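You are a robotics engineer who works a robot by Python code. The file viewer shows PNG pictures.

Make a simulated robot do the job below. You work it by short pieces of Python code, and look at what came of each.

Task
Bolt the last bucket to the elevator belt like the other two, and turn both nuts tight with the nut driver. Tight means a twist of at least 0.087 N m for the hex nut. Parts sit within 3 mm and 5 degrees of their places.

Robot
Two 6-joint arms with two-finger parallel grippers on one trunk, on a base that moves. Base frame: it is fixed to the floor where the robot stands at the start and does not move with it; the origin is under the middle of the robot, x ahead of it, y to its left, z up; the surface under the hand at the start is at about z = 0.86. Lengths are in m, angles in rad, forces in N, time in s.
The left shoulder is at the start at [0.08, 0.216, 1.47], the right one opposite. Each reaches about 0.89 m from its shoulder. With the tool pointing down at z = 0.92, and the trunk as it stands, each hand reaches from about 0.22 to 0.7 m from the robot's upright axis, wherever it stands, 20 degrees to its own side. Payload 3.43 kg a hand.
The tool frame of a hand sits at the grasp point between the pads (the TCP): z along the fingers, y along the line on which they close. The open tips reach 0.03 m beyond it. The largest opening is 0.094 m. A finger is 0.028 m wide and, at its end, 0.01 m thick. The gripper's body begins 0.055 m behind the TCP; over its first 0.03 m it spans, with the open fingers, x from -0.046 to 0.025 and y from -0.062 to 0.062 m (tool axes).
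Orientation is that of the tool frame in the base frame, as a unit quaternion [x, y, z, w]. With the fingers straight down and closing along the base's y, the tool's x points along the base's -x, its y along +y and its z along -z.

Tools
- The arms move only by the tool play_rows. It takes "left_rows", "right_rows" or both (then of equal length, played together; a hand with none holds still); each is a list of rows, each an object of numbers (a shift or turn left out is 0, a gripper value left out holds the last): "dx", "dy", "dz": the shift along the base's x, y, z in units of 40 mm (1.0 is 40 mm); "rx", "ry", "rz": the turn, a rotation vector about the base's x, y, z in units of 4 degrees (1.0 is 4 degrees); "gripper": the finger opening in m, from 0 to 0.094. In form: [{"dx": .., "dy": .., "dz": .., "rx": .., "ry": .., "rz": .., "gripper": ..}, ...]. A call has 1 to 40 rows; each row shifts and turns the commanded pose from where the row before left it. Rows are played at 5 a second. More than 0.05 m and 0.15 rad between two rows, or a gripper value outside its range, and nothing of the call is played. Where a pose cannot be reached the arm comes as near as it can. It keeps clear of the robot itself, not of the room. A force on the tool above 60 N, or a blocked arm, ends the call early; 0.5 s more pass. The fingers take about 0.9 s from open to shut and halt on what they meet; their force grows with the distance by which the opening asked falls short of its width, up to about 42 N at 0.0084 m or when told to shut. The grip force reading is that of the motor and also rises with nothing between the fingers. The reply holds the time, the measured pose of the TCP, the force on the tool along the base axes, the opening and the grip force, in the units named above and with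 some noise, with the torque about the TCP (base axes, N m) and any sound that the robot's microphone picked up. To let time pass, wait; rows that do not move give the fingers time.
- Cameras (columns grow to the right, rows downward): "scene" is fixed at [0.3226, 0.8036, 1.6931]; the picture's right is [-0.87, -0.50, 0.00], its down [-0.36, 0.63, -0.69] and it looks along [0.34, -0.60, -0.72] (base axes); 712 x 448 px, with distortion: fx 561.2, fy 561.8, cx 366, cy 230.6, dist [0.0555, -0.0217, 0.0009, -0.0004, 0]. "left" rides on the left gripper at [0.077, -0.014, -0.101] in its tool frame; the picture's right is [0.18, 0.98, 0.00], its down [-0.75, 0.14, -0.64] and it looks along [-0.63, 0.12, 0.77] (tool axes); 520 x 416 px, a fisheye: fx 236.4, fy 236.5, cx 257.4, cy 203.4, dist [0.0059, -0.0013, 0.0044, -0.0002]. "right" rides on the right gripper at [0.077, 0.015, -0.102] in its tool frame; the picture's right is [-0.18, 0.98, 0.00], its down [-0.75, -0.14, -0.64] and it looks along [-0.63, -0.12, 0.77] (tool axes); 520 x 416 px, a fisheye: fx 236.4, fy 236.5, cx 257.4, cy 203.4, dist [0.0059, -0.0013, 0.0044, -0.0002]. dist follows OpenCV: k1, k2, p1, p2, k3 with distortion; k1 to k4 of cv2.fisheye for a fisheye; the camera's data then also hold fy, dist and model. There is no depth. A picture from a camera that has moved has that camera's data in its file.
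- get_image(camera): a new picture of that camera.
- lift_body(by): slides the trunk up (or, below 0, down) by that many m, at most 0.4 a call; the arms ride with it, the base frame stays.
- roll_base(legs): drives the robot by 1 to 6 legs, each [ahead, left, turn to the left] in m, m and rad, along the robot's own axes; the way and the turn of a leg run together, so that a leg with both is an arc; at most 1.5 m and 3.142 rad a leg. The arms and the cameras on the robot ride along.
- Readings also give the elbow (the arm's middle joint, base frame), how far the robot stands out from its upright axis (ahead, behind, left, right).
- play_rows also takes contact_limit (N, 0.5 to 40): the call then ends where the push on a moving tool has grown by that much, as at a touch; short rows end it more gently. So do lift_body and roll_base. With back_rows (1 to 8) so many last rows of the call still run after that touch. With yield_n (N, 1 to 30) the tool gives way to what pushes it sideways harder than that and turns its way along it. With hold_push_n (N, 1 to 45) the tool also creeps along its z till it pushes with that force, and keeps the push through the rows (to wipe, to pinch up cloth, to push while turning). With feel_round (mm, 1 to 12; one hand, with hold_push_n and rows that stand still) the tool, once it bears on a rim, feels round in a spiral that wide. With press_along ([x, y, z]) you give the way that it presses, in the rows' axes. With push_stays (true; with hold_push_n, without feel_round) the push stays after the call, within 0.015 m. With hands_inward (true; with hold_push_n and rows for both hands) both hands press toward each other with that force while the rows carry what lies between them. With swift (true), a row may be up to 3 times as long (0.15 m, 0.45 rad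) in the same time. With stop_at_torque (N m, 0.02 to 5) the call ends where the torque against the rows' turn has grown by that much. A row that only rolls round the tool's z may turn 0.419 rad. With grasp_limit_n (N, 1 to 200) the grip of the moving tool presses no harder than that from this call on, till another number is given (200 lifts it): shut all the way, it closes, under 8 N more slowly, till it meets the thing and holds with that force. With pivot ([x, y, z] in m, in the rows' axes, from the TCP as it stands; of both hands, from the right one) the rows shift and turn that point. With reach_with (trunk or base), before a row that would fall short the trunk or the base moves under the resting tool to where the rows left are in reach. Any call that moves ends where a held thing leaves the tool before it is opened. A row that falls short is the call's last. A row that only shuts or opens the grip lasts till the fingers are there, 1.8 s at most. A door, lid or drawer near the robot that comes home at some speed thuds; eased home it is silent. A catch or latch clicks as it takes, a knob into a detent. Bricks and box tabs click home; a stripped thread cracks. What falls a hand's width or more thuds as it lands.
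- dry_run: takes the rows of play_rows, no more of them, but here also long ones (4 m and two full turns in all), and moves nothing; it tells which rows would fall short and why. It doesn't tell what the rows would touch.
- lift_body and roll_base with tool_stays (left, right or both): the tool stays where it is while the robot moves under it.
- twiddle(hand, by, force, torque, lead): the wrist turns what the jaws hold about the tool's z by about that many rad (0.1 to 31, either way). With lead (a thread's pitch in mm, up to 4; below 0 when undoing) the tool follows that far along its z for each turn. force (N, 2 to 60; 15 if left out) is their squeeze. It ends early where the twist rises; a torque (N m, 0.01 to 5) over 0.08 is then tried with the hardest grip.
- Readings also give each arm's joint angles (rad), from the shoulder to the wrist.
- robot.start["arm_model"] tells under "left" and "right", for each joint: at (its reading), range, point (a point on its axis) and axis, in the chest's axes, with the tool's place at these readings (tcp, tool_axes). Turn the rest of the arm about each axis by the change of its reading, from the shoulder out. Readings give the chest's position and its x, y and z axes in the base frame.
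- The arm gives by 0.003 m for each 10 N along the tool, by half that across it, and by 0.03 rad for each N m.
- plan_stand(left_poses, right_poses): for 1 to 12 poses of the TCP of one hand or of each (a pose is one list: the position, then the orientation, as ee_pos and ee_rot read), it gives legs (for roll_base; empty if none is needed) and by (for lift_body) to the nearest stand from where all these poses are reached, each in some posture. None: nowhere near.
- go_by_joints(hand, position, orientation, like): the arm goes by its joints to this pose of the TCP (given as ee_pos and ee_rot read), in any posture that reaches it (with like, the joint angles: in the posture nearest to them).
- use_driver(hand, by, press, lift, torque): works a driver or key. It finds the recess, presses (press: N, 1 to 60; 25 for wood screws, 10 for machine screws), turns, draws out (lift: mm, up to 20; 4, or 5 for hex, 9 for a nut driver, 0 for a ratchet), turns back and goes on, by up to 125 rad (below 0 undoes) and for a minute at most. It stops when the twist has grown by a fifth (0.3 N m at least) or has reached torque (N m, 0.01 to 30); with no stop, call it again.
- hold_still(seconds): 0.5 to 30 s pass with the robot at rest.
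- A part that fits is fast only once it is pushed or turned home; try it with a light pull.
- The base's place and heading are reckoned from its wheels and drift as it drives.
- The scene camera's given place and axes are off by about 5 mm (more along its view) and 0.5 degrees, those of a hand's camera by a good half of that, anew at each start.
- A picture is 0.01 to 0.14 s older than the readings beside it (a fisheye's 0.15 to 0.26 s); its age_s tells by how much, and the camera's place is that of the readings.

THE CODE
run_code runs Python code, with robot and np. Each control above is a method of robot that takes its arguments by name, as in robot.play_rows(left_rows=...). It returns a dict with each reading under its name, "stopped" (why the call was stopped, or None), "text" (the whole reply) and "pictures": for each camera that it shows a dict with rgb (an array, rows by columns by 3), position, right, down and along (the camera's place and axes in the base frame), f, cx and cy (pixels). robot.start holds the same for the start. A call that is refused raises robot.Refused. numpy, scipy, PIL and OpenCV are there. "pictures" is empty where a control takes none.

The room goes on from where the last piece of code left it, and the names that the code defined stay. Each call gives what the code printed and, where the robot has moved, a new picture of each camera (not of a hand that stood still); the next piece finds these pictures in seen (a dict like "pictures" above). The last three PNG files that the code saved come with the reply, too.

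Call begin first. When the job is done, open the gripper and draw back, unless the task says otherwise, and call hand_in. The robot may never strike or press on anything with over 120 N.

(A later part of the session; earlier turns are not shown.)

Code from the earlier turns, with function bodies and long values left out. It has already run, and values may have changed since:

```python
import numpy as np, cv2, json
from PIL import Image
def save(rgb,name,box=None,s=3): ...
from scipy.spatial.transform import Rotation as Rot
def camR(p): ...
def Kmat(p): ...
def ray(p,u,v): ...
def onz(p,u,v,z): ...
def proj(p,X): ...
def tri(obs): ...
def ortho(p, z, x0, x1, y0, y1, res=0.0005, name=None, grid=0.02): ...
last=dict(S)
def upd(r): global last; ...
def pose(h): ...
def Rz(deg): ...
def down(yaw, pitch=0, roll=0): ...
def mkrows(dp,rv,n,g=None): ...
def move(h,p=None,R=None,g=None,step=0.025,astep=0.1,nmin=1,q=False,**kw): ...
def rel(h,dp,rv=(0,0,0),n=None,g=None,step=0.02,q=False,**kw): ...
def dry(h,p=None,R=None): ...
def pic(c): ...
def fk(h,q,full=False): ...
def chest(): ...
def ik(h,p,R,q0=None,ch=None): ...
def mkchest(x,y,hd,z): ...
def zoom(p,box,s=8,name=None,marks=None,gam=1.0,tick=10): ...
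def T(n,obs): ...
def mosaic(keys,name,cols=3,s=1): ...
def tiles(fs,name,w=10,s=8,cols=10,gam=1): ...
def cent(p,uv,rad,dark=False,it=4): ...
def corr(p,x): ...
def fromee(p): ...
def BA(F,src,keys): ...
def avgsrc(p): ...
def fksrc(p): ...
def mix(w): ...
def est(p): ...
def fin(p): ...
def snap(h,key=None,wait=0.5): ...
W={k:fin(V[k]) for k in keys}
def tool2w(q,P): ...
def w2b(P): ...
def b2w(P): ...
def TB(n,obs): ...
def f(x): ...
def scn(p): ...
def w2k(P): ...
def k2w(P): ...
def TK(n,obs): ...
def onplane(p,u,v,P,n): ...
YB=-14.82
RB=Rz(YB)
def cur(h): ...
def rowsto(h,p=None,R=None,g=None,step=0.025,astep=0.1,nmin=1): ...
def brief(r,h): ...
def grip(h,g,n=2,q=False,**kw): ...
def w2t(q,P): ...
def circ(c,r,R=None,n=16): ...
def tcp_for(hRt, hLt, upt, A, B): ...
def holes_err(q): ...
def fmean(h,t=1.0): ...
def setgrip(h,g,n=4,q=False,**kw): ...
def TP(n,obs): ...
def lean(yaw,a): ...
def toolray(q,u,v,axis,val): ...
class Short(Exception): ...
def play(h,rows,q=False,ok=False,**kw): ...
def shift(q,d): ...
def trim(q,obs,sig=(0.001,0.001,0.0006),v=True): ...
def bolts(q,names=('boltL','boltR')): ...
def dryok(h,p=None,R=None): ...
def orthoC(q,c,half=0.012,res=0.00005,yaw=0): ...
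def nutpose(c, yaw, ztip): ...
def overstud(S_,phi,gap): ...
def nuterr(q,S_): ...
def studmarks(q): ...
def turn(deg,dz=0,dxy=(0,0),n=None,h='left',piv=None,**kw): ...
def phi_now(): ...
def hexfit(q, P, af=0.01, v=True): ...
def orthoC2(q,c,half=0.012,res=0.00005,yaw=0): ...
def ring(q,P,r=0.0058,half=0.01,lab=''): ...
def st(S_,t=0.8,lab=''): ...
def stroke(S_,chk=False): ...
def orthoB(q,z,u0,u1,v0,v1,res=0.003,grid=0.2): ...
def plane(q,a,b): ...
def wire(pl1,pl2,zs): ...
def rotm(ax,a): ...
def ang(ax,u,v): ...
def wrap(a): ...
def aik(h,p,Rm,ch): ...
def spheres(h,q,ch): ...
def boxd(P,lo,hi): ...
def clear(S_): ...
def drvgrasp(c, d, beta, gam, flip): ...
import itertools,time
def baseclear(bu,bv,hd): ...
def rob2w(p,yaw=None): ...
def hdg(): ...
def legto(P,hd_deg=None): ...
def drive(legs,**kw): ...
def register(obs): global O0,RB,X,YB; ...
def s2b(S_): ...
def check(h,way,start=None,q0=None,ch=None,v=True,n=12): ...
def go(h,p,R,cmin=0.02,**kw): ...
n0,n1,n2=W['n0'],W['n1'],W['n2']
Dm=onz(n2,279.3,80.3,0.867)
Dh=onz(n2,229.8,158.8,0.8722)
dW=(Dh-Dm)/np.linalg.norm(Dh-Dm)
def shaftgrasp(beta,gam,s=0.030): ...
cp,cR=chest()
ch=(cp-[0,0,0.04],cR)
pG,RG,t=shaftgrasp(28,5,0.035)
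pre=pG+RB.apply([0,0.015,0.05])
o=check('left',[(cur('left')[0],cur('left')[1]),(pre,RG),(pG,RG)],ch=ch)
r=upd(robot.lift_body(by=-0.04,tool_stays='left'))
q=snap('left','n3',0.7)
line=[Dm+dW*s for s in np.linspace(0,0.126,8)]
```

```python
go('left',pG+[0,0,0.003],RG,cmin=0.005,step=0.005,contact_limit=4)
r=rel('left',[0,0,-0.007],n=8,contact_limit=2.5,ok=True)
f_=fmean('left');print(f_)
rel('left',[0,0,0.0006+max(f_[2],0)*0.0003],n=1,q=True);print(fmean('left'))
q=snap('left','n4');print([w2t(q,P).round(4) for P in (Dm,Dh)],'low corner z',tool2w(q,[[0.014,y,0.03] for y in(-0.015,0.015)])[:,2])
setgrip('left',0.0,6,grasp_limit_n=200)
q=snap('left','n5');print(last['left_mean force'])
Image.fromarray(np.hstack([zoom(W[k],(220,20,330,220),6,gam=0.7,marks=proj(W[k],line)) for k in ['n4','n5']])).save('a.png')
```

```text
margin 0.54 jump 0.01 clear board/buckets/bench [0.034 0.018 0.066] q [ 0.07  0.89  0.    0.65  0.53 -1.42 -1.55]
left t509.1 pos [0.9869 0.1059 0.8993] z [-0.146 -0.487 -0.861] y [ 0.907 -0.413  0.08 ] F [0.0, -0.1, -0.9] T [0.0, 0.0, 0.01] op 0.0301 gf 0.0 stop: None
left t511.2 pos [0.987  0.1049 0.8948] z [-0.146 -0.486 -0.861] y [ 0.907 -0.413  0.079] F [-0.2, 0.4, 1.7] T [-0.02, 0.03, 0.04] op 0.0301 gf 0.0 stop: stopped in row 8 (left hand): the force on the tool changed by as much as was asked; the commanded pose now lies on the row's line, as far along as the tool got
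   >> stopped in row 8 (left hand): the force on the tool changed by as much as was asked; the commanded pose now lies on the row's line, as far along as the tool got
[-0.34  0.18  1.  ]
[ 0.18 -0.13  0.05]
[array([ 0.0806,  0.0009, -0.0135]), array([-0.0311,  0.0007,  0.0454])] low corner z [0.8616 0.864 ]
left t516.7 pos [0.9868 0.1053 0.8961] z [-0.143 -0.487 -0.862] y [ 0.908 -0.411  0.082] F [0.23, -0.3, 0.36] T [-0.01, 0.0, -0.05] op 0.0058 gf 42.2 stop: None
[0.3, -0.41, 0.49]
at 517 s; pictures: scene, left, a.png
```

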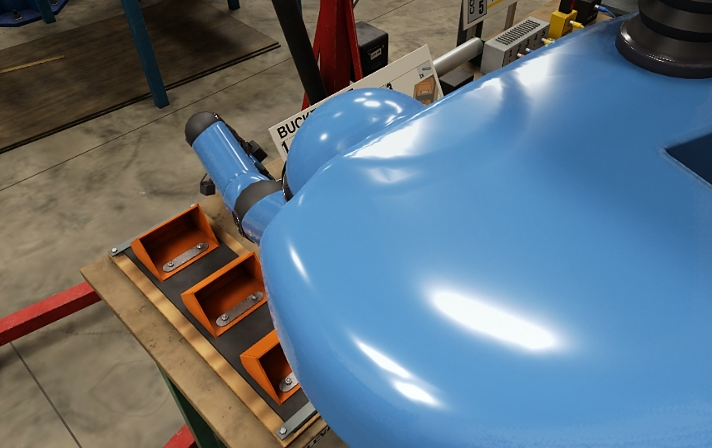

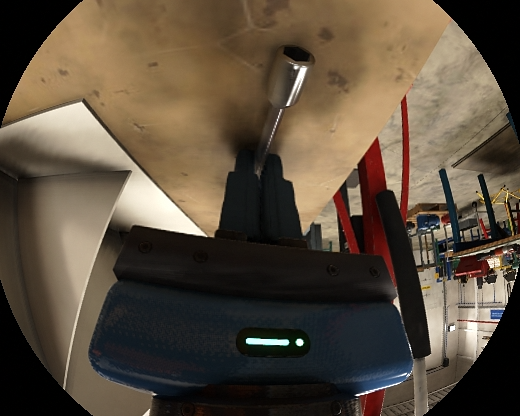

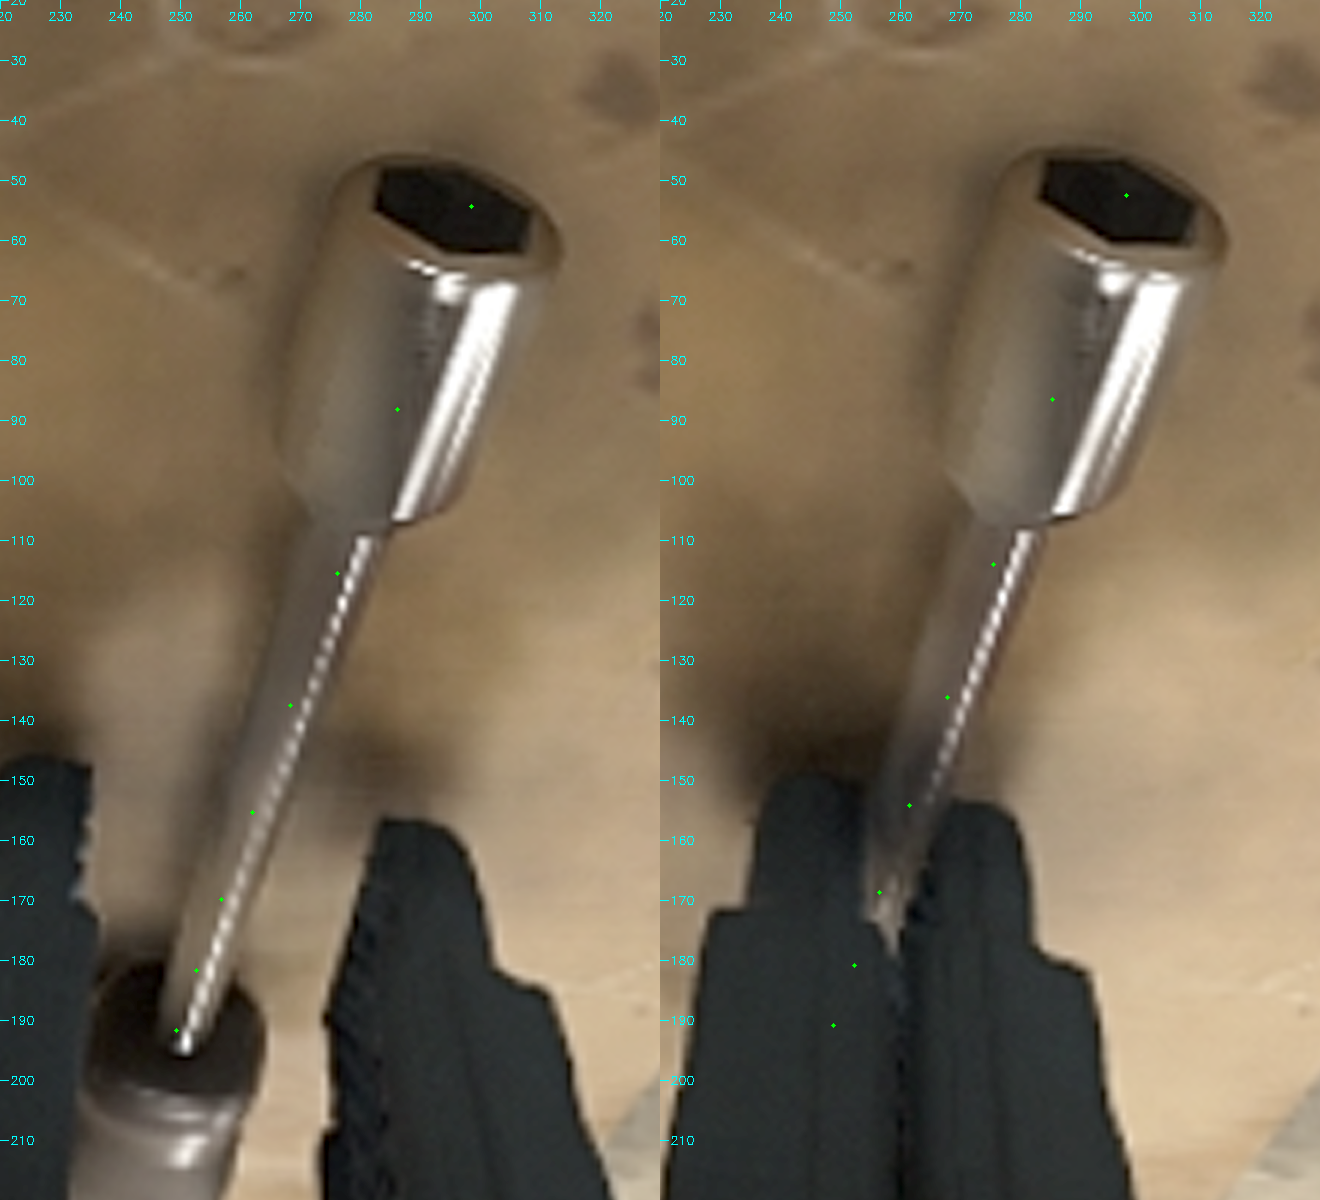

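```python
pGt,RGt=W['n5']['tcp'];HOME_B=(w2b(pGt),RB.inv()*RGt);HOME_CH=chest()[0][2];HOME_T=(w2t(W['n5'],Dm),w2t(W['n5'],Dh))
rel('left',[0,0,0.02],n=7)
q=snap('left','n6',1.5);print(last['left_mean force'],last['left_wrist_torque'])
q=snap('left','n7',2.0)
Image.fromarray(np.hstack([zoom(W[k],(240,30,330,190),5,gam=0.7) for k in ['n5','n6','n7']])).save('a.png')
```

```text
left t518.9 pos [0.9863 0.1057 0.9162] z [-0.144 -0.485 -0.862] y [ 0.907 -0.413  0.08 ] F [0.4, 0.6, -0.7] T [0.02, 0.0, -0.05] op 0.0058 gf 41.8 stop: None
[-0.03, 0.18, -1.14] [0.04, -0.04, 0.0]
at 522 s; pictures: scene, left, a.png
```

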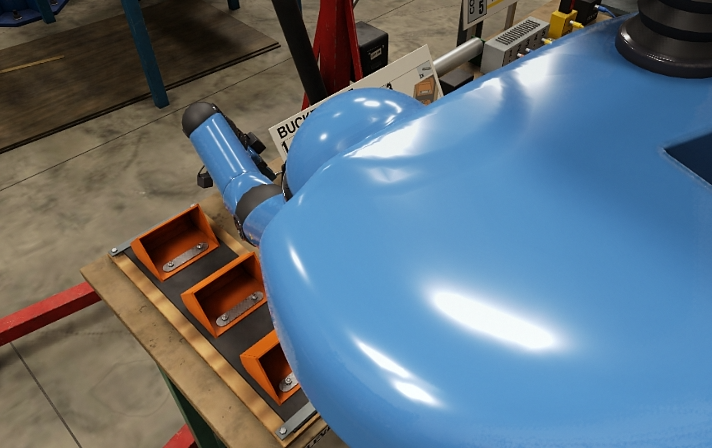

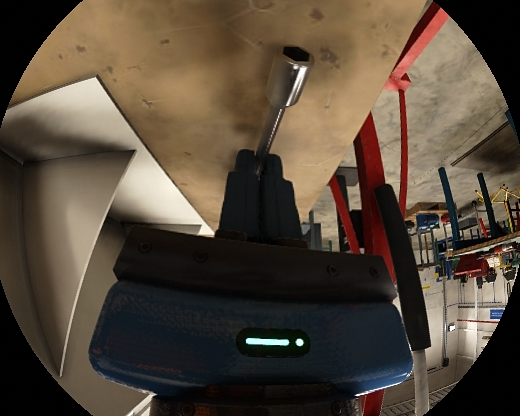

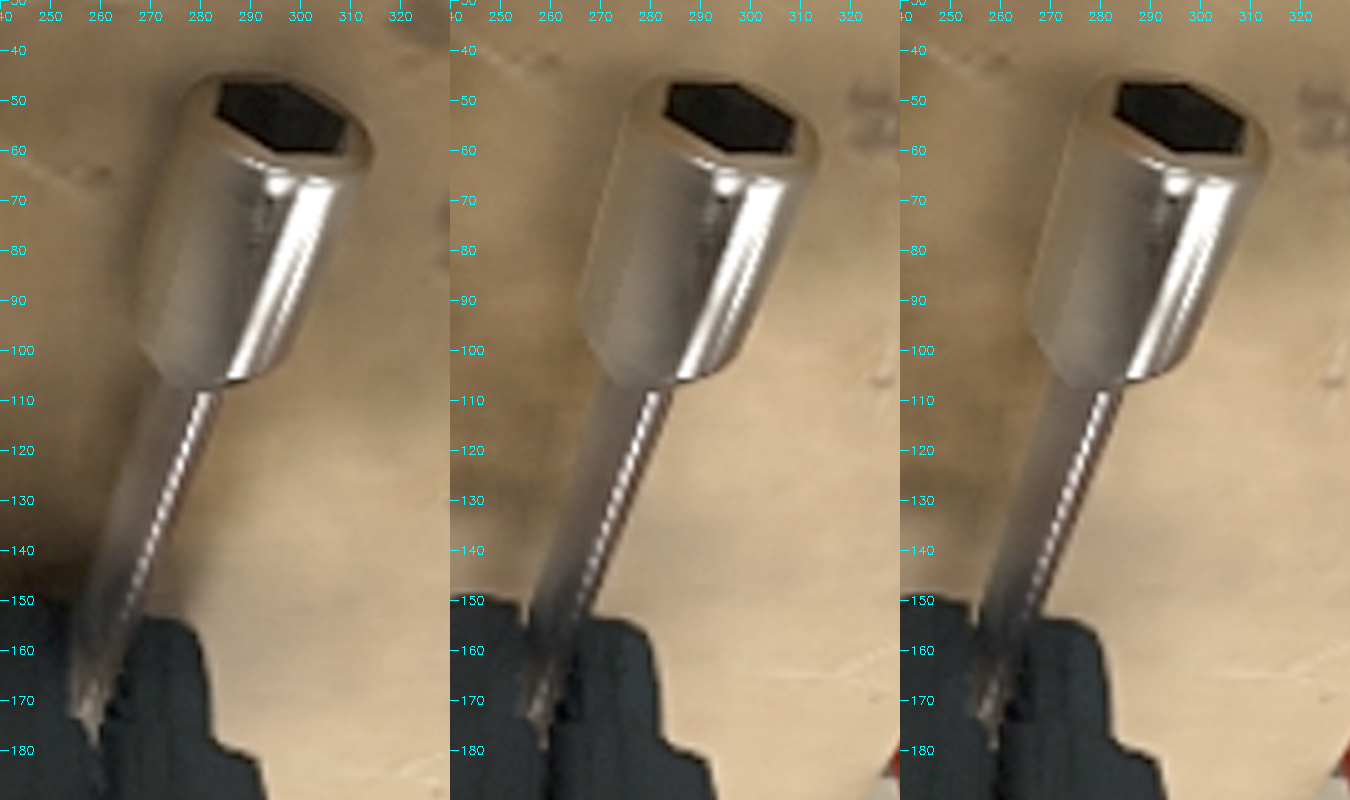

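```python
_sph=spheres
HELD={'left':[],'right':[]}
def drvspheres(m,hf):
    d=(hf-m)/np.linalg.norm(hf-m);return [(*(m+d*s),r) for s,r in [(0.008,0.009),(0.06,0.005),(0.135,0.016),(0.17,0.017),(0.21,0.017)]]
def spheres(h,q,ch):
    S_=_sph(h,q,ch)
    if HELD[h]:
        p,Rt=fk(h,q);A=np.array(HELD[h]);A[:,:3]=(p+A[:,:3]@Rt.T)@ch[1].T+ch[0];S_=np.vstack([S_,A])
    return S_
HELD['left']=drvspheres(*HOME_T)
p1=pre+[0,0,0.0];p2=b2w([0.42,-0.19,0.99])
o=check('left',[(p1,RG),(p2,RG)])
cp,cR=chest()
for dz in np.arange(0,0.181,0.03): print(round(dz,2),np.round(clear(s2b(spheres('left',o[-1][3],(cp+[0,0,dz],cR)))),3))
```

```text
margin 0.42 jump 0.01 clear board/buckets/bench [0.034 0.017 0.018] q [ 0.1   0.85  0.    0.87  0.52 -1.59 -1.48]
  margin 0.27 jump 0.01 clear board/buckets/bench [0.046 0.021 0.05 ] q [ 0.16  0.85  0.    1.    0.54 -1.74 -1.47]
0.0 [0.073 0.048 0.09 ]
0.03 [0.072 0.053 0.12 ]
0.06 [0.067 0.07  0.15 ]
0.09 [0.071 0.093 0.18 ]
0.12 [0.083 0.119 0.21 ]
0.15 [0.096 0.147 0.24 ]
0.18 [0.099 0.175 0.27 ]
at 522 s; pictures: none, as the robot has not moved
```

```python
go('left',p1,RG,cmin=0.012,step=0.01)
go('left',p2,RG,cmin=0.015,step=0.012)
r=upd(robot.lift_body(by=float(1.495-chest()[0][2])));brief(r,'left');print(last['chest position'])
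q=snap('left','n8')
mT,hT=HOME_T;mT=mT*[1,0,1];hT=hT*[1,0,1];dT=(hT-mT)/np.linalg.norm(hT-mT);print(dT)
SG=0.176  # socket mouth to right TCP
def handover(c,az,el,roll,sgn):
    d=Rz(az).apply([np.cos(np.radians(el)),0,np.sin(np.radians(el))])
    y=np.cross([0,0,1],d);y/=np.linalg.norm(y);y=rotm(d,np.radians(roll))@y
    RL,_=Rot.align_vectors([d,y],[dT,[0,1,0]]);pL=np.array(c)-RL.apply(mT+SG*dT)
    zR=-d;xR=sgn*y;RR=Rot.from_matrix(np.stack([xR,np.cross(zR,xR),zR],1))
    return pL,RL,np.array(c,float),RR,d
ch0=mkchest(0,0,0,1.495);res=[];t0=time.time();HL=HELD['left'];HELD['left']=[]
for x,y,z,az,el,roll in itertools.product([0.42,0.5],[-0.1,0.0],[1.08,1.18],[-150,-125,-100],[10,30,50],[-60,-30,0,30,60]):
    for sgn in (1,-1):
        pL,RL,pR,RR,d=handover([x,y,z],az,el,roll,sgn)
        sl=[a for a in aik('left',pL,RL.as_matrix(),ch0) if a[0][5]<0];sr=[a for a in aik('right',pR,RR.as_matrix(),ch0) if a[0][5]<0];sp=[a for a in aik('right',pR+0.12*d,RR.as_matrix(),ch0) if a[0][5]<0]
        if not(sl and sr and sp): continue
        mg=min(sl[0][1],sr[0][1],sp[0][1],abs(sl[0][0][5]),abs(sr[0][0][5]),sl[0][0][1]+0.3,sp[0][0][1]+0.3)
        if mg<0.2: continue
        A=spheres('left',sl[0][0],ch0);B=spheres('right',sr[0][0],ch0)
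        dd=(np.linalg.norm(A[:,None,:3]-B[None,:,:3],axis=2)-A[:,None,3]-B[None,:,3]).min()
        res.append((round(mg,2),round(dd,3),x,y,z,az,el,roll,sgn,sl[0][0].round(2),sr[0][0].round(2)))
HELD['left']=HL
res.sort(key=lambda r:-r[0]);print(len(res),time.time()-t0)
for r in res[:20]: print(r)
print(last['left_joint angles'],last['right_joint angles'])
```

```text
margin 0.42 jump 0.01 clear board/buckets/bench [0.034 0.017 0.018] q [ 0.1   0.85  0.    0.87  0.52 -1.59 -1.48]
left t523.6 pos [0.991  0.1203 0.9462] z [-0.141 -0.492 -0.859] y [ 0.907 -0.412  0.087] F [-1.3, -0.3, -1.3] T [0.02, 0.01, 0.01] op 0.0058 gf 42.4 stop: None
  margin 0.27 jump 0.01 clear board/buckets/bench [0.046 0.021 0.05 ] q [ 0.16  0.85  0.    1.    0.54 -1.74 -1.47]
left t525.0 pos [1.0048 0.1566 0.9907] z [-0.14  -0.492 -0.86 ] y [ 0.908 -0.411  0.087] F [0.3, -0.7, -1.4] T [0.02, -0.02, 0.02] op 0.0058 gf 41.7 stop: None
left t527.7 pos [1.0038 0.1566 1.1613] z [-0.141 -0.491 -0.86 ] y [ 0.907 -0.411  0.087] F [0.5, 0.4, -0.3] T [0.05, 0.03, -0.01] op 0.0058 gf 41.6 stop: None
[0.2901, 0.3783, 1.4943]
[-0.8846  0.      0.4663]
7 1.628483772277832
(np.float64(0.33), np.float64(0.142), 0.5, 0.0, 1.08, -100, 10, 30, -1, array([ 0.06,  0.04,  0.  ,  1.93,  0.75, -1.56, -1.74]), array([-0.04,  0.08,  0.  ,  1.54,  1.38, -1.36, -0.44]))
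(np.float64(0.28), np.float64(0.142), 0.5, 0.0, 1.08, -100, 10, 30, 1, array([ 0.06,  0.04,  0.  ,  1.93,  0.75, -1.56, -1.74]), array([-0.04,  0.08,  0.  ,  1.54,  1.38, -1.36,  2.71]))
(np.float64(0.23), np.float64(0.142), 0.5, 0.0, 1.08, -100, 30, 30, -1, array([ 0.15,  0.03,  0.  ,  1.67,  1.1 , -1.46, -1.87]), array([-0.1 ,  0.11,  0.  ,  1.72,  0.99, -1.47, -0.16]))
(np.float64(0.22), np.float64(0.142), 0.5, 0.0, 1.08, -125, 50, 30, 1, array([ 0.12,  0.5 ,  0.  ,  0.71,  1.35, -1.77, -2.3 ]), array([-0.3 ,  0.06,  0.  ,  1.95,  0.41, -1.44, -2.69]))
(np.float64(0.22), np.float64(0.142), 0.5, 0.0, 1.08, -125, 50, 30, -1, array([ 0.12,  0.5 ,  0.  ,  0.71,  1.35, -1.77, -2.3 ]), array([-0.3 ,  0.06,  0.  ,  1.95,  0.41, -1.44,  0.46]))
(np.float64(0.22), np.float64(0.142), 0.5, 0.0, 1.08, -125, 50, 60, -1, array([ 0.14,  0.21,  0.  ,  0.99,  1.69, -1.48, -2.54]), array([-0.3 ,  0.06,  0.  ,  1.95,  0.41, -1.44, -0.07]))
(np.float64(0.21), np.float64(0.142), 0.5, 0.0, 1.18, -100, 10, 30, -1, array([ 0.06,  0.16,  0.  ,  2.13,  0.77, -1.79, -1.52]), array([-0.04,  0.11,  0.  ,  1.82,  1.33, -1.43, -0.13]))
[0.159, 0.852, 0.0, 1.007, 0.538, -1.74, -1.463] [0.867, -0.082, 0.0, 2.452, 0.019, -1.356, -0.019]
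at 528 s; pictures: scene, right, left
```

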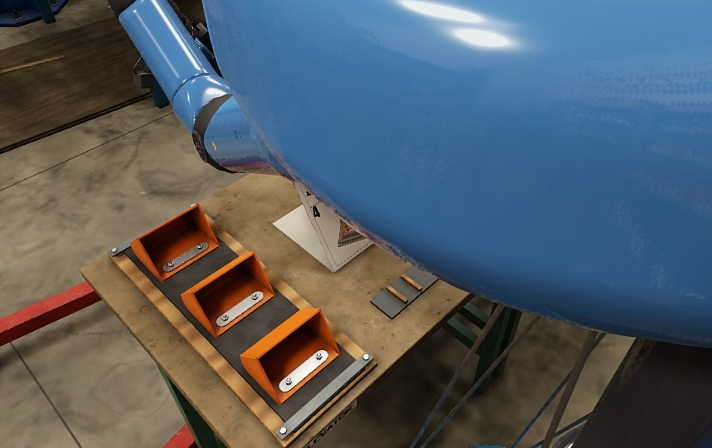

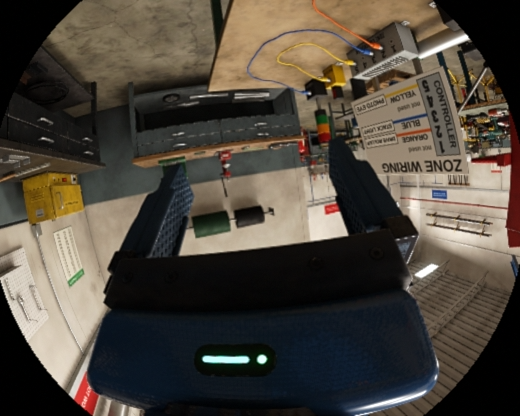

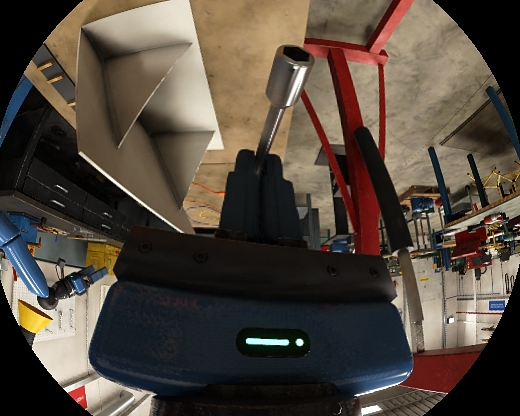

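```python
go('left',b2w([0.36,0.02,1.17]),RG)
drive([legto(b2w([-0.569,-0.122,0]))])
drive([[0,0,float(np.radians(YB+5-hdg()))]])
print(w2b(cur('left')[0]),w2b(cur('right')[0]))
res=[];HL=HELD['left'];HELD['left']=[]
for x,y,z,az,el,roll in itertools.product([0.52,0.56,0.6],[-0.04,0.0,0.04],[1.10,1.16],[-110,-100],[10,20,30],[20,35]):
    pL,RL,pR,RR,d=handover([x,y,z],az,el,roll,-1)
    sl=[a for a in aik('left',pL,RL.as_matrix(),ch0) if a[0][5]<0];sr=[a for a in aik('right',pR,RR.as_matrix(),ch0) if a[0][5]<0];sp=[a for a in aik('right',pR+0.12*d,RR.as_matrix(),ch0) if a[0][5]<0]
    if not(sl and sr and sp): continue
    mg=min(sl[0][1],sr[0][1],sp[0][1],sl[0][0][1]+0.2,sp[0][0][1]+0.2)
    res.append((round(mg,2),x,y,z,az,el,roll,sl[0][0].round(2),sr[0][0].round(2),sp[0][0].round(2)))
HELD['left']=HL
res.sort(key=lambda r:-r[0])
for r in res[:8]: print(r)
```

```text
margin -0.08 jump 0.06 clear board/buckets/bench [0.059 0.16  0.263] q [ 0.52  0.66  0.    1.39  0.61 -2.09 -1.65]
Traceback (most recent call last):
  File "code86", line 2, in <module>
    go('left',b2w([0.36,0.02,1.17]),RG)
    ~~^^^^^^^^^^^^^^^^^^^^^^^^^^^^^^^^^
  File "code75", line 17, in go
    assert mm>0.0 and jump<0.8 and cl.min()>cmin,'path check'
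           ^^^^^^^^^^^^^^^^^^^^^^^^^^^^^^^^^^^^^
AssertionError: path check
at 528 s; pictures: none, as the robot has not moved
```

```python
RG2=lean(YB,22)*RG
go('left',b2w([0.43,0.02,1.19]),RG2)
print(w2b(cur('left')[0]+cur('left')[1].apply(mT+0.226*dT)))
drive([legto(b2w([-0.569,-0.122,0]))])
drive([[0,0,float(np.radians(YB+5-hdg()))]])
print(w2b(cur('left')[0]),w2b(cur('right')[0]))
res=[];HL=HELD['left'];HELD['left']=[]
for x,y,z,az,el,roll in itertools.product([0.52,0.56,0.6],[-0.04,0.0,0.04],[1.10,1.16],[-110,-100],[10,20,30],[20,35]):
    pL,RL,pR,RR,d=handover([x,y,z],az,el,roll,-1)
    sl=[a for a in aik('left',pL,RL.as_matrix(),ch0) if a[0][5]<0];sr=[a for a in aik('right',pR,RR.as_matrix(),ch0) if a[0][5]<0];sp=[a for a in aik('right',pR+0.12*d,RR.as_matrix(),ch0) if a[0][5]<0]
    if not(sl and sr and sp): continue
    mg=min(sl[0][1],sr[0][1],sp[0][1],sl[0][0][1]+0.2,sp[0][0][1]+0.2)
    res.append((round(mg,2),x,y,z,az,el,roll,sl[0][0].round(2),sr[0][0].round(2),sp[0][0].round(2)))
HELD['left']=HL
res.sort(key=lambda r:-r[0])
for r in res[:8]: print(r)
```

```text
margin 0.22 jump 0.06 clear board/buckets/bench [0.1   0.165 0.265] q [ 0.52  0.68  0.    1.38  0.6  -1.77 -1.84]
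left t530.6 pos [1.0643 0.3563 1.1896] z [ 0.173 -0.572 -0.802] y [ 0.804 -0.388  0.451] F [0.0, -0.6, -1.2] T [0.02, -0.01, -0.02] op 0.0058 gf 42.0 stop: None
[ 0.4137 -0.1275  1.1624]
base [-0.5655 -0.1237] hd -19.8 stop None [0.7, 0.5, -1.4] [0.1, -0.1, 0.1]
base [-0.5632 -0.1179] hd 4.4 stop None [0.2, -0.1, -0.4] [-0.1, 0.0, 0.8]
[0.0561 0.3459 1.188 ] [-0.1635 -0.6278  1.2225]
(np.float64(0.47), 0.6, 0.04, 1.1, -100, 10, 35, array([ 0.14,  0.28,  0.  ,  1.65,  0.8 , -1.51, -1.86]), array([-0.12,  0.39,  0.  ,  1.18,  1.39, -1.28, -0.56]), array([ 0.13,  0.32,  0.  ,  1.35,  1.39, -1.54, -0.51]))
(np.float64(0.45), 0.6, 0.04, 1.1, -110, 30, 35, array([ 0.2 ,  0.44,  0.  ,  1.15,  1.16, -1.55, -2.12]), array([-0.19,  0.32,  0.  ,  1.48,  0.9 , -1.25, -0.11]), array([ 0.02,  0.25,  0.  ,  1.79,  0.96, -1.55, -0.05]))
(np.float64(0.42), 0.6, 0.04, 1.1, -100, 20, 35, array([ 0.18,  0.28,  0.  ,  1.53,  0.97, -1.46, -1.91]), array([-0.13,  0.39,  0.  ,  1.29,  1.18, -1.32, -0.4 ]), array([ 0.1 ,  0.33,  0.  ,  1.5 ,  1.21, -1.59, -0.34]))
(np.float64(0.41), 0.6, -0.04, 1.1, -110, 20, 35, array([ 0.02,  0.39,  0.  ,  1.36,  0.98, -1.44, -1.96]), array([ 0.01,  0.28,  0.  ,  1.45,  1.16, -1.31, -0.34]), array([ 0.26,  0.22,  0.  ,  1.65,  1.21, -1.6 , -0.29]))
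(np.float64(0.41), 0.6, 0.0, 1.16, -110, 20, 35, array([ 0.1 ,  0.42,  0.  ,  1.5 ,  1.  , -1.6 , -1.86]), array([-0.08,  0.3 ,  0.  ,  1.6 ,  1.09, -1.31, -0.14]), array([ 0.17,  0.25,  0.  ,  1.82,  1.18, -1.59, -0.09]))
(np.float64(0.4), 0.6, -0.04, 1.1, -110, 10, 35, array([-0.02,  0.38,  0.  ,  1.49,  0.81, -1.49, -1.91]), array([ 0.03,  0.27,  0.  ,  1.35,  1.37, -1.27, -0.5 ]), array([ 0.3 ,  0.2 ,  0.  ,  1.51,  1.39, -1.54, -0.46]))
(np.float64(0.4), 0.6, -0.04, 1.16, -110, 10, 35, array([-0.02,  0.43,  0.  ,  1.62,  0.8 , -1.6 , -1.79]), array([ 0.03,  0.28,  0.  ,  1.53,  1.32, -1.31, -0.31]), array([ 0.3 ,  0.22,  0.  ,  1.67,  1.39, -1.58, -0.28]))
(np.float64(0.4), 0.6, 0.0, 1.1, -110, 20, 35, array([ 0.1 ,  0.4 ,  0.  ,  1.35,  1.  , -1.51, -2.01]), array([-0.08,  0.28,  0.  ,  1.44,  1.14, -1.23, -0.3 ]), array([ 0.17,  0.2 ,  0.  ,  1.69,  1.18, -1.52, -0.25]))
at 535 s; pictures: scene, right, left
```

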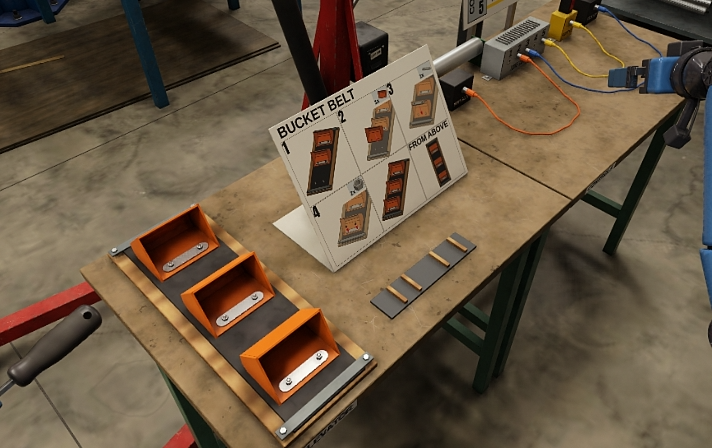

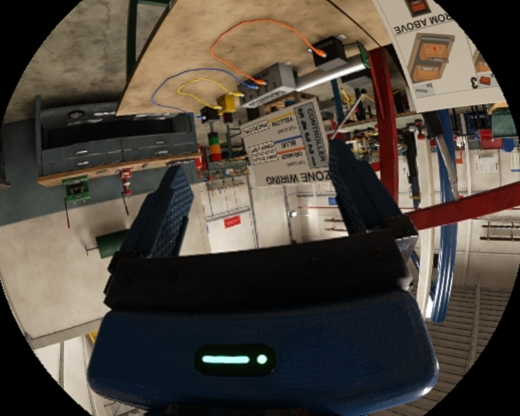

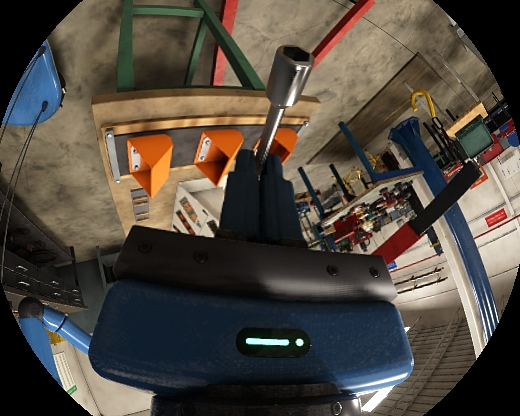

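```python
def HO():
    pL,RL,pR,RR,d=handover([0.6,0.0,1.16],-110,20,35,-1);Rh=Rz(hdg())
    return rob2w(pL),Rh*RL,rob2w(pR),Rh*RR,Rh.apply(d)
pL,RL,pR,RR,dH=HO()
go('left',pL,RL)
mid=(rob2w([0.52,-0.33,1.22]),Rz(hdg())*down(10,60))
check('right',[mid,(pR+0.13*dH,RR)])
go('right',*mid,g=0.07)
go('right',pR+0.13*dH,RR)
q=snap('right','o0',1.0);ql=snap('left','o0l',0)
axis=[tool2w(ql,mT+s*dT) for s in (0,0.126,0.176,0.226)]
zoom(q,(170,20,350,230),6,'a.png',gam=0.6,marks=proj(q,axis))
s6=scn(pic('scene'))
```

```text
margin 0.23 jump 0.04 clear board/buckets/bench [0.242 0.128 0.234] q [ 0.1   0.43  0.    1.5   0.99 -1.6  -1.86]
left t538.0 pos [0.695  0.4571 1.1487] z [ 0.098 -0.848 -0.521] y [ 0.809 -0.237  0.538] F [-0.2, 0.1, -0.9] T [0.03, 0.0, 0.0] op 0.0058 gf 42.0 stop: None
  margin 0.10 jump 0.05 clear board/buckets/bench [0.341 0.41  0.324] q [ 0.49  0.03  0.    2.3   0.57 -1.41 -0.48]
  margin 0.28 jump 0.06 clear board/buckets/bench [0.243 0.285 0.292] q [ 0.19  0.25  0.    1.83  1.19 -1.6  -0.08]
  margin 0.10 jump 0.05 clear board/buckets/bench [0.341 0.41  0.324] q [ 0.49  0.03  0.    2.3   0.57 -1.41 -0.48]
right t540.7 pos [0.5247 0.0536 1.2201] z [ 0.866  0.005 -0.501] y [-0.006  1.    -0.   ] F [0.7, -0.3, 0.0] T [-0.01, -0.04, 0.02] op 0.0699 gf 0.2 stop: None
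  margin 0.28 jump 0.06 clear board/buckets/bench [0.243 0.285 0.292] q [ 0.19  0.25  0.    1.83  1.19 -1.6  -0.08]
right t543.4 pos [0.5983 0.2599 1.2042] z [ 0.47   0.814 -0.341] y [-0.357  0.528  0.771] F [0.5, -0.2, 0.1] T [-0.02, 0.01, 0.04] op 0.0699 gf 0.0 stop: None
at 544 s; pictures: scene, right, left, a.png
```

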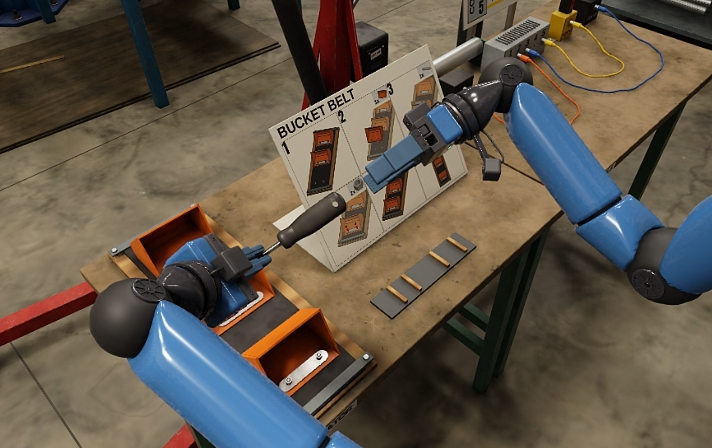

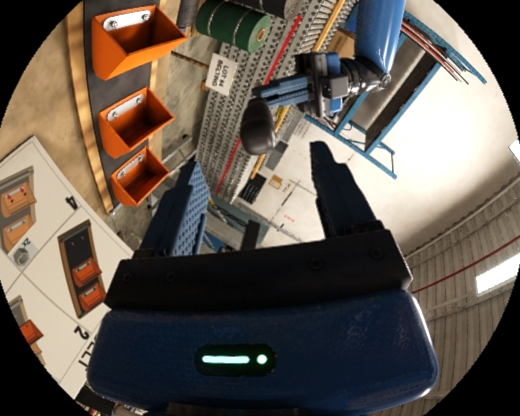

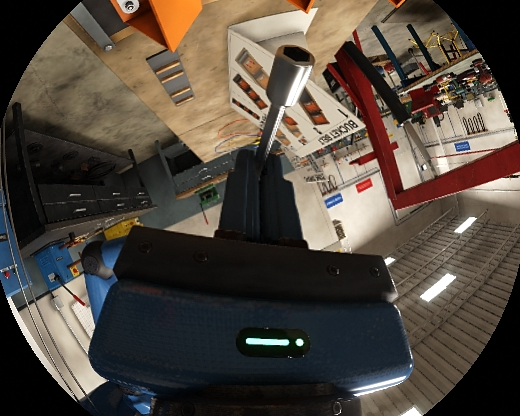

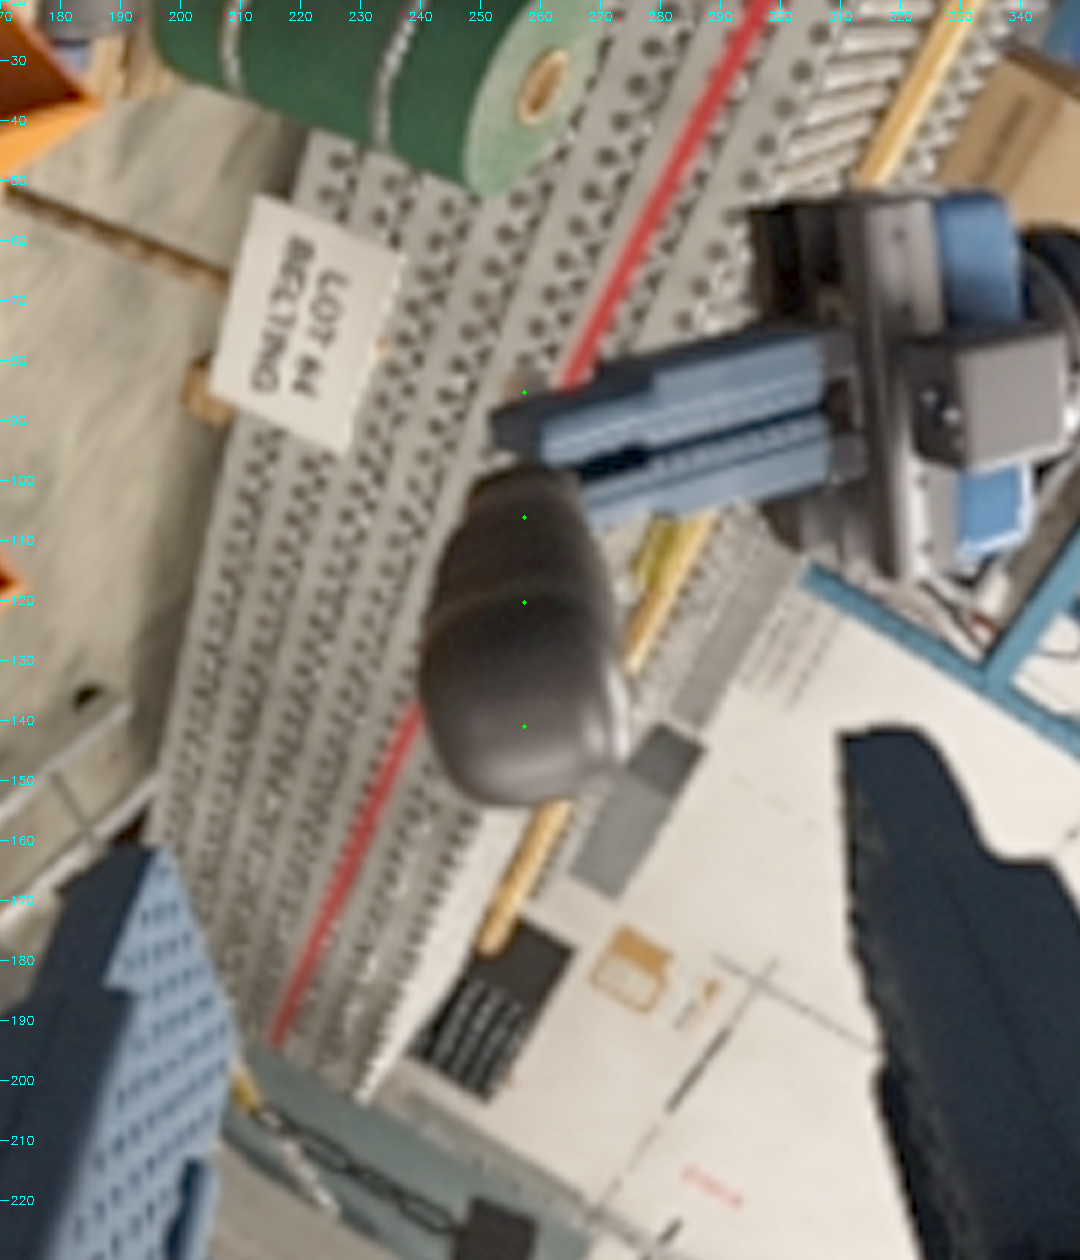

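```python
SG=0.183
pl_,Rl_=W['o0l']['tcp'];dH=Rl_.apply(dT);pR=pl_+Rl_.apply(mT+SG*dT);xR=-Rl_.apply([0,1,0])
RR=Rot.from_matrix(np.stack([xR,np.cross(-dH,xR),-dH],1))
move('right',pR+0.07*dH,RR,g=0.05,step=0.015)
move('right',pR+0.02*dH,RR,step=0.005,contact_limit=4)
q=snap('right','o1',0.7)
a=zoom(q,(200,70,320,250),6,gam=0.5,marks=proj(q,axis))
move('right',pR,RR,step=0.004,contact_limit=4)
q=snap('right','o2',0.7);ql=snap('left','o2l',0)
axis=[tool2w(ql,mT+s*dT) for s in (0,0.126,0.176,0.226)]
print([(w2t(q,P)*1000).round(1) for P in axis],last['left_mean force'],last['right_mean force'])
b=zoom(q,(200,70,320,250),6,gam=0.5,marks=proj(q,axis))
Image.fromarray(np.hstack([a,b])).save('a.png')
zoom(pic('scene'),(230,130,430,290),7,'b.png',gam=0.8)
```

```text
right t546.2 pos [0.623  0.2997 1.1896] z [ 0.468  0.814 -0.343] y [-0.356  0.529  0.77 ] F [-0.4, 0.2, -0.5] T [0.0, -0.03, -0.03] op 0.0499 gf 0.1 stop: None
right t548.8 pos [0.6452 0.3421 1.1709] z [ 0.459  0.819 -0.343] y [-0.36   0.525  0.771] F [1.3, -0.5, 0.0] T [0.0, -0.01, 0.02] op 0.0499 gf 0.1 stop: None
right t551.2 pos [0.6563 0.3589 1.1642] z [ 0.467  0.815 -0.342] y [-0.356  0.528  0.771] F [0.3, 0.5, 0.0] T [-0.01, 0.02, -0.02] op 0.0499 gf 0.1 stop: None
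[array([  0.2,   0.7, 182. ]), array([ 0. ,  0.6, 56. ]), array([-0. ,  0.6,  6. ]), array([ -0.1,   0.5, -44. ])] [0.48, 0.14, -1.45] [-0.16, 0.07, 0.02]
at 552 s; pictures: scene, right, a.png, b.png
```

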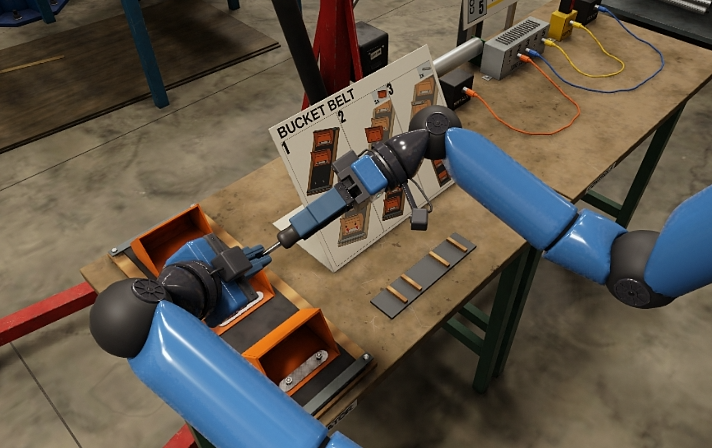

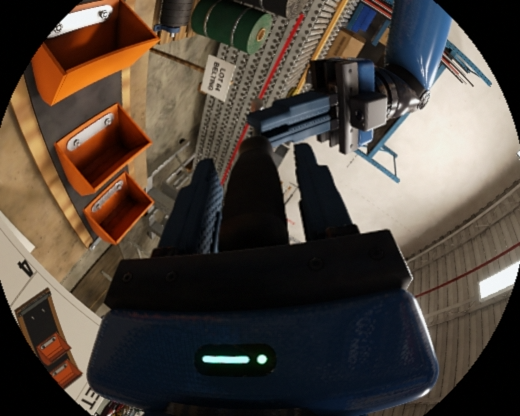

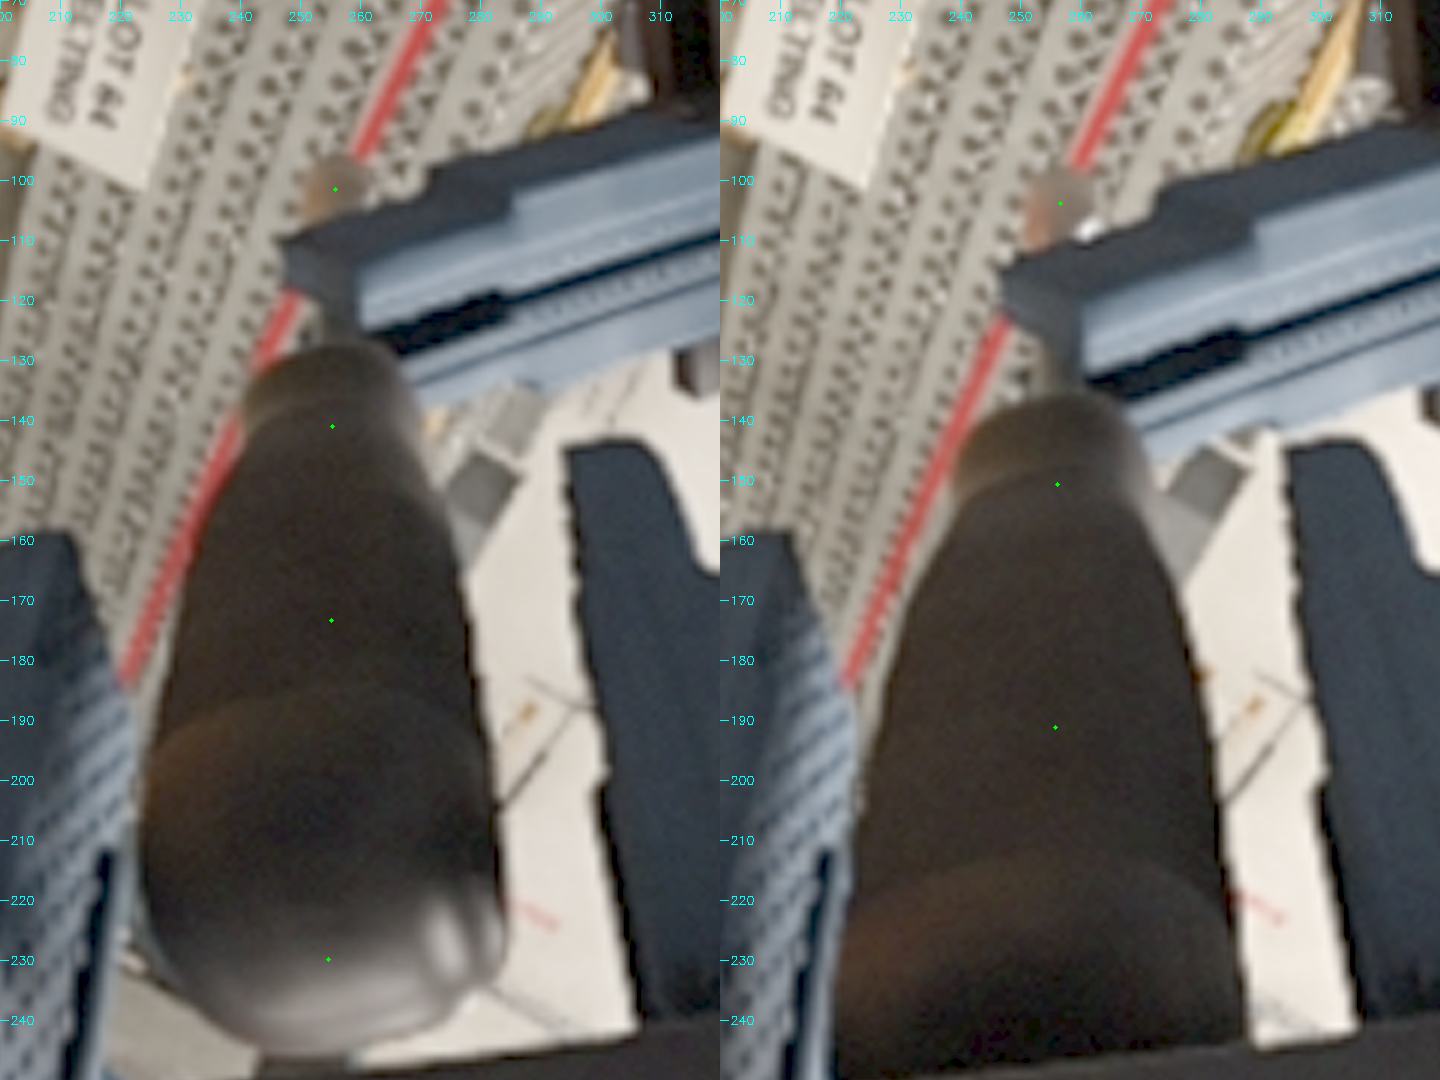

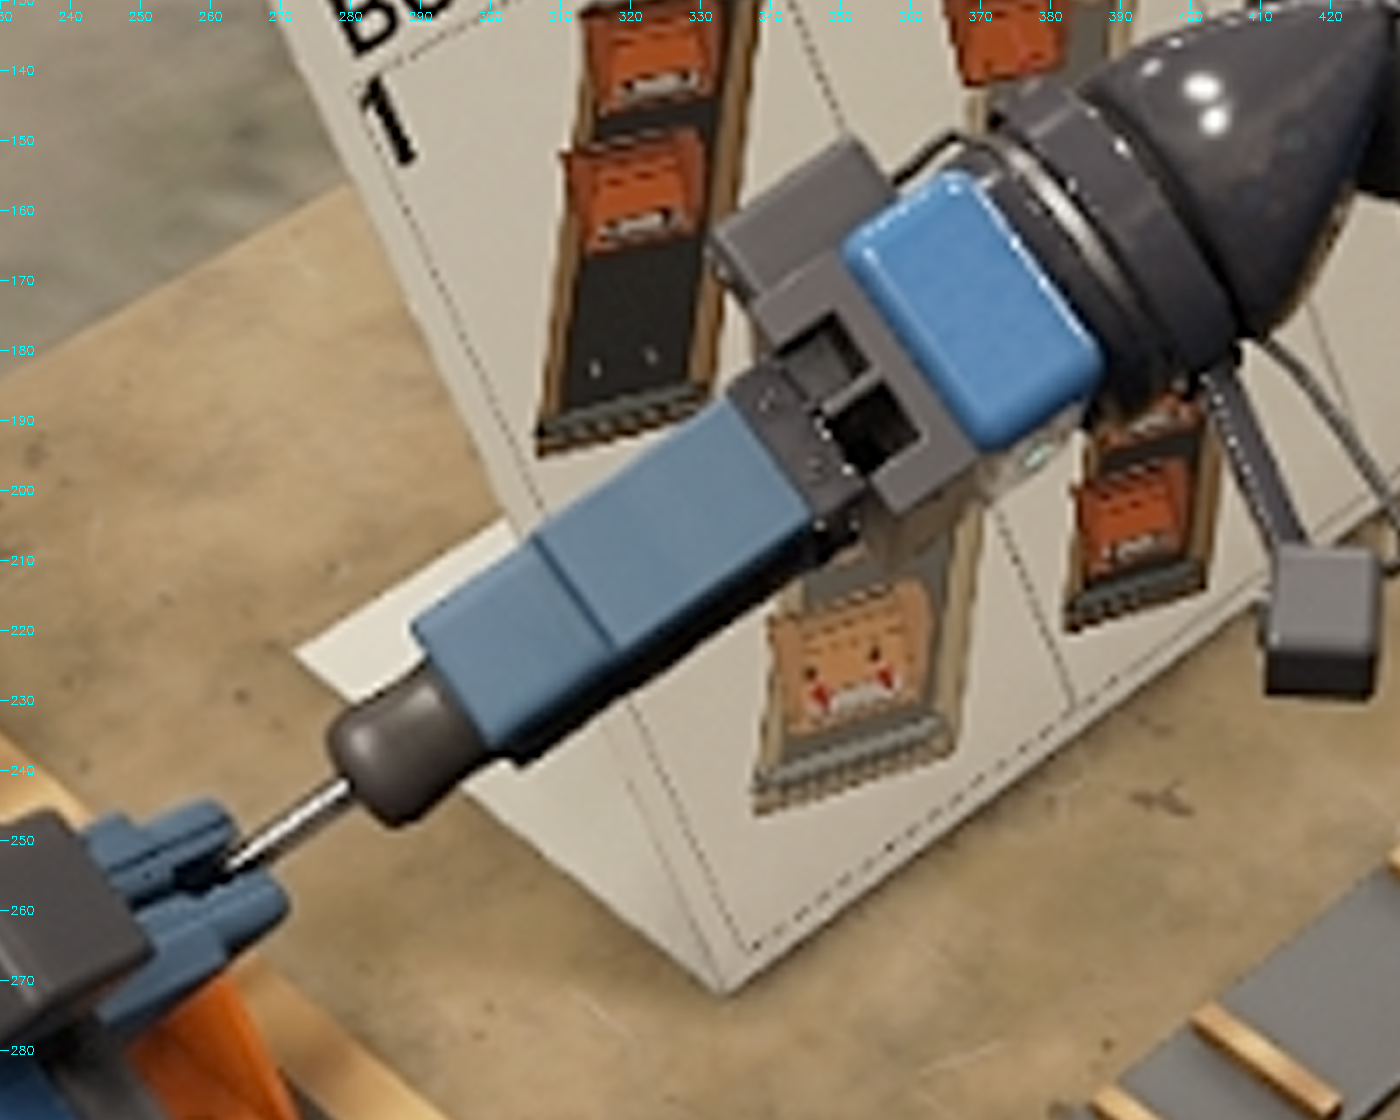

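```python
setgrip('right',0.0,6,grasp_limit_n=200)
q=snap('right','o3',1.0);ql=snap('left','o3l',0)
print(last['left_mean force'],last['right_mean force'],last['left_wrist_torque'],last['right_wrist_torque'],last['right_opening'],last['right_gripper_force'])
Image.fromarray(np.hstack([zoom(q,(200,70,320,250),5,gam=0.5),zoom(ql,(220,20,340,200),5,gam=0.7),zoom(W['n7'],(220,20,340,200),5,gam=0.7)])).save('a.png')
```

```text
right t553.7 pos [0.6562 0.3588 1.1639] z [ 0.466  0.816 -0.342] y [-0.358  0.528  0.77 ] F [0.45, -0.2, -0.07] T [-0.04, -0.08, 0.07] op 0.0305 gf 41.8 stop: None
[-0.06, 0.17, -1.23] [0.08, -0.16, 0.05] [0.09, 0.0, -0.05] [0.04, -0.09, 0.03] 0.0305 42.1
at 555 s; pictures: scene, right, a.png
```

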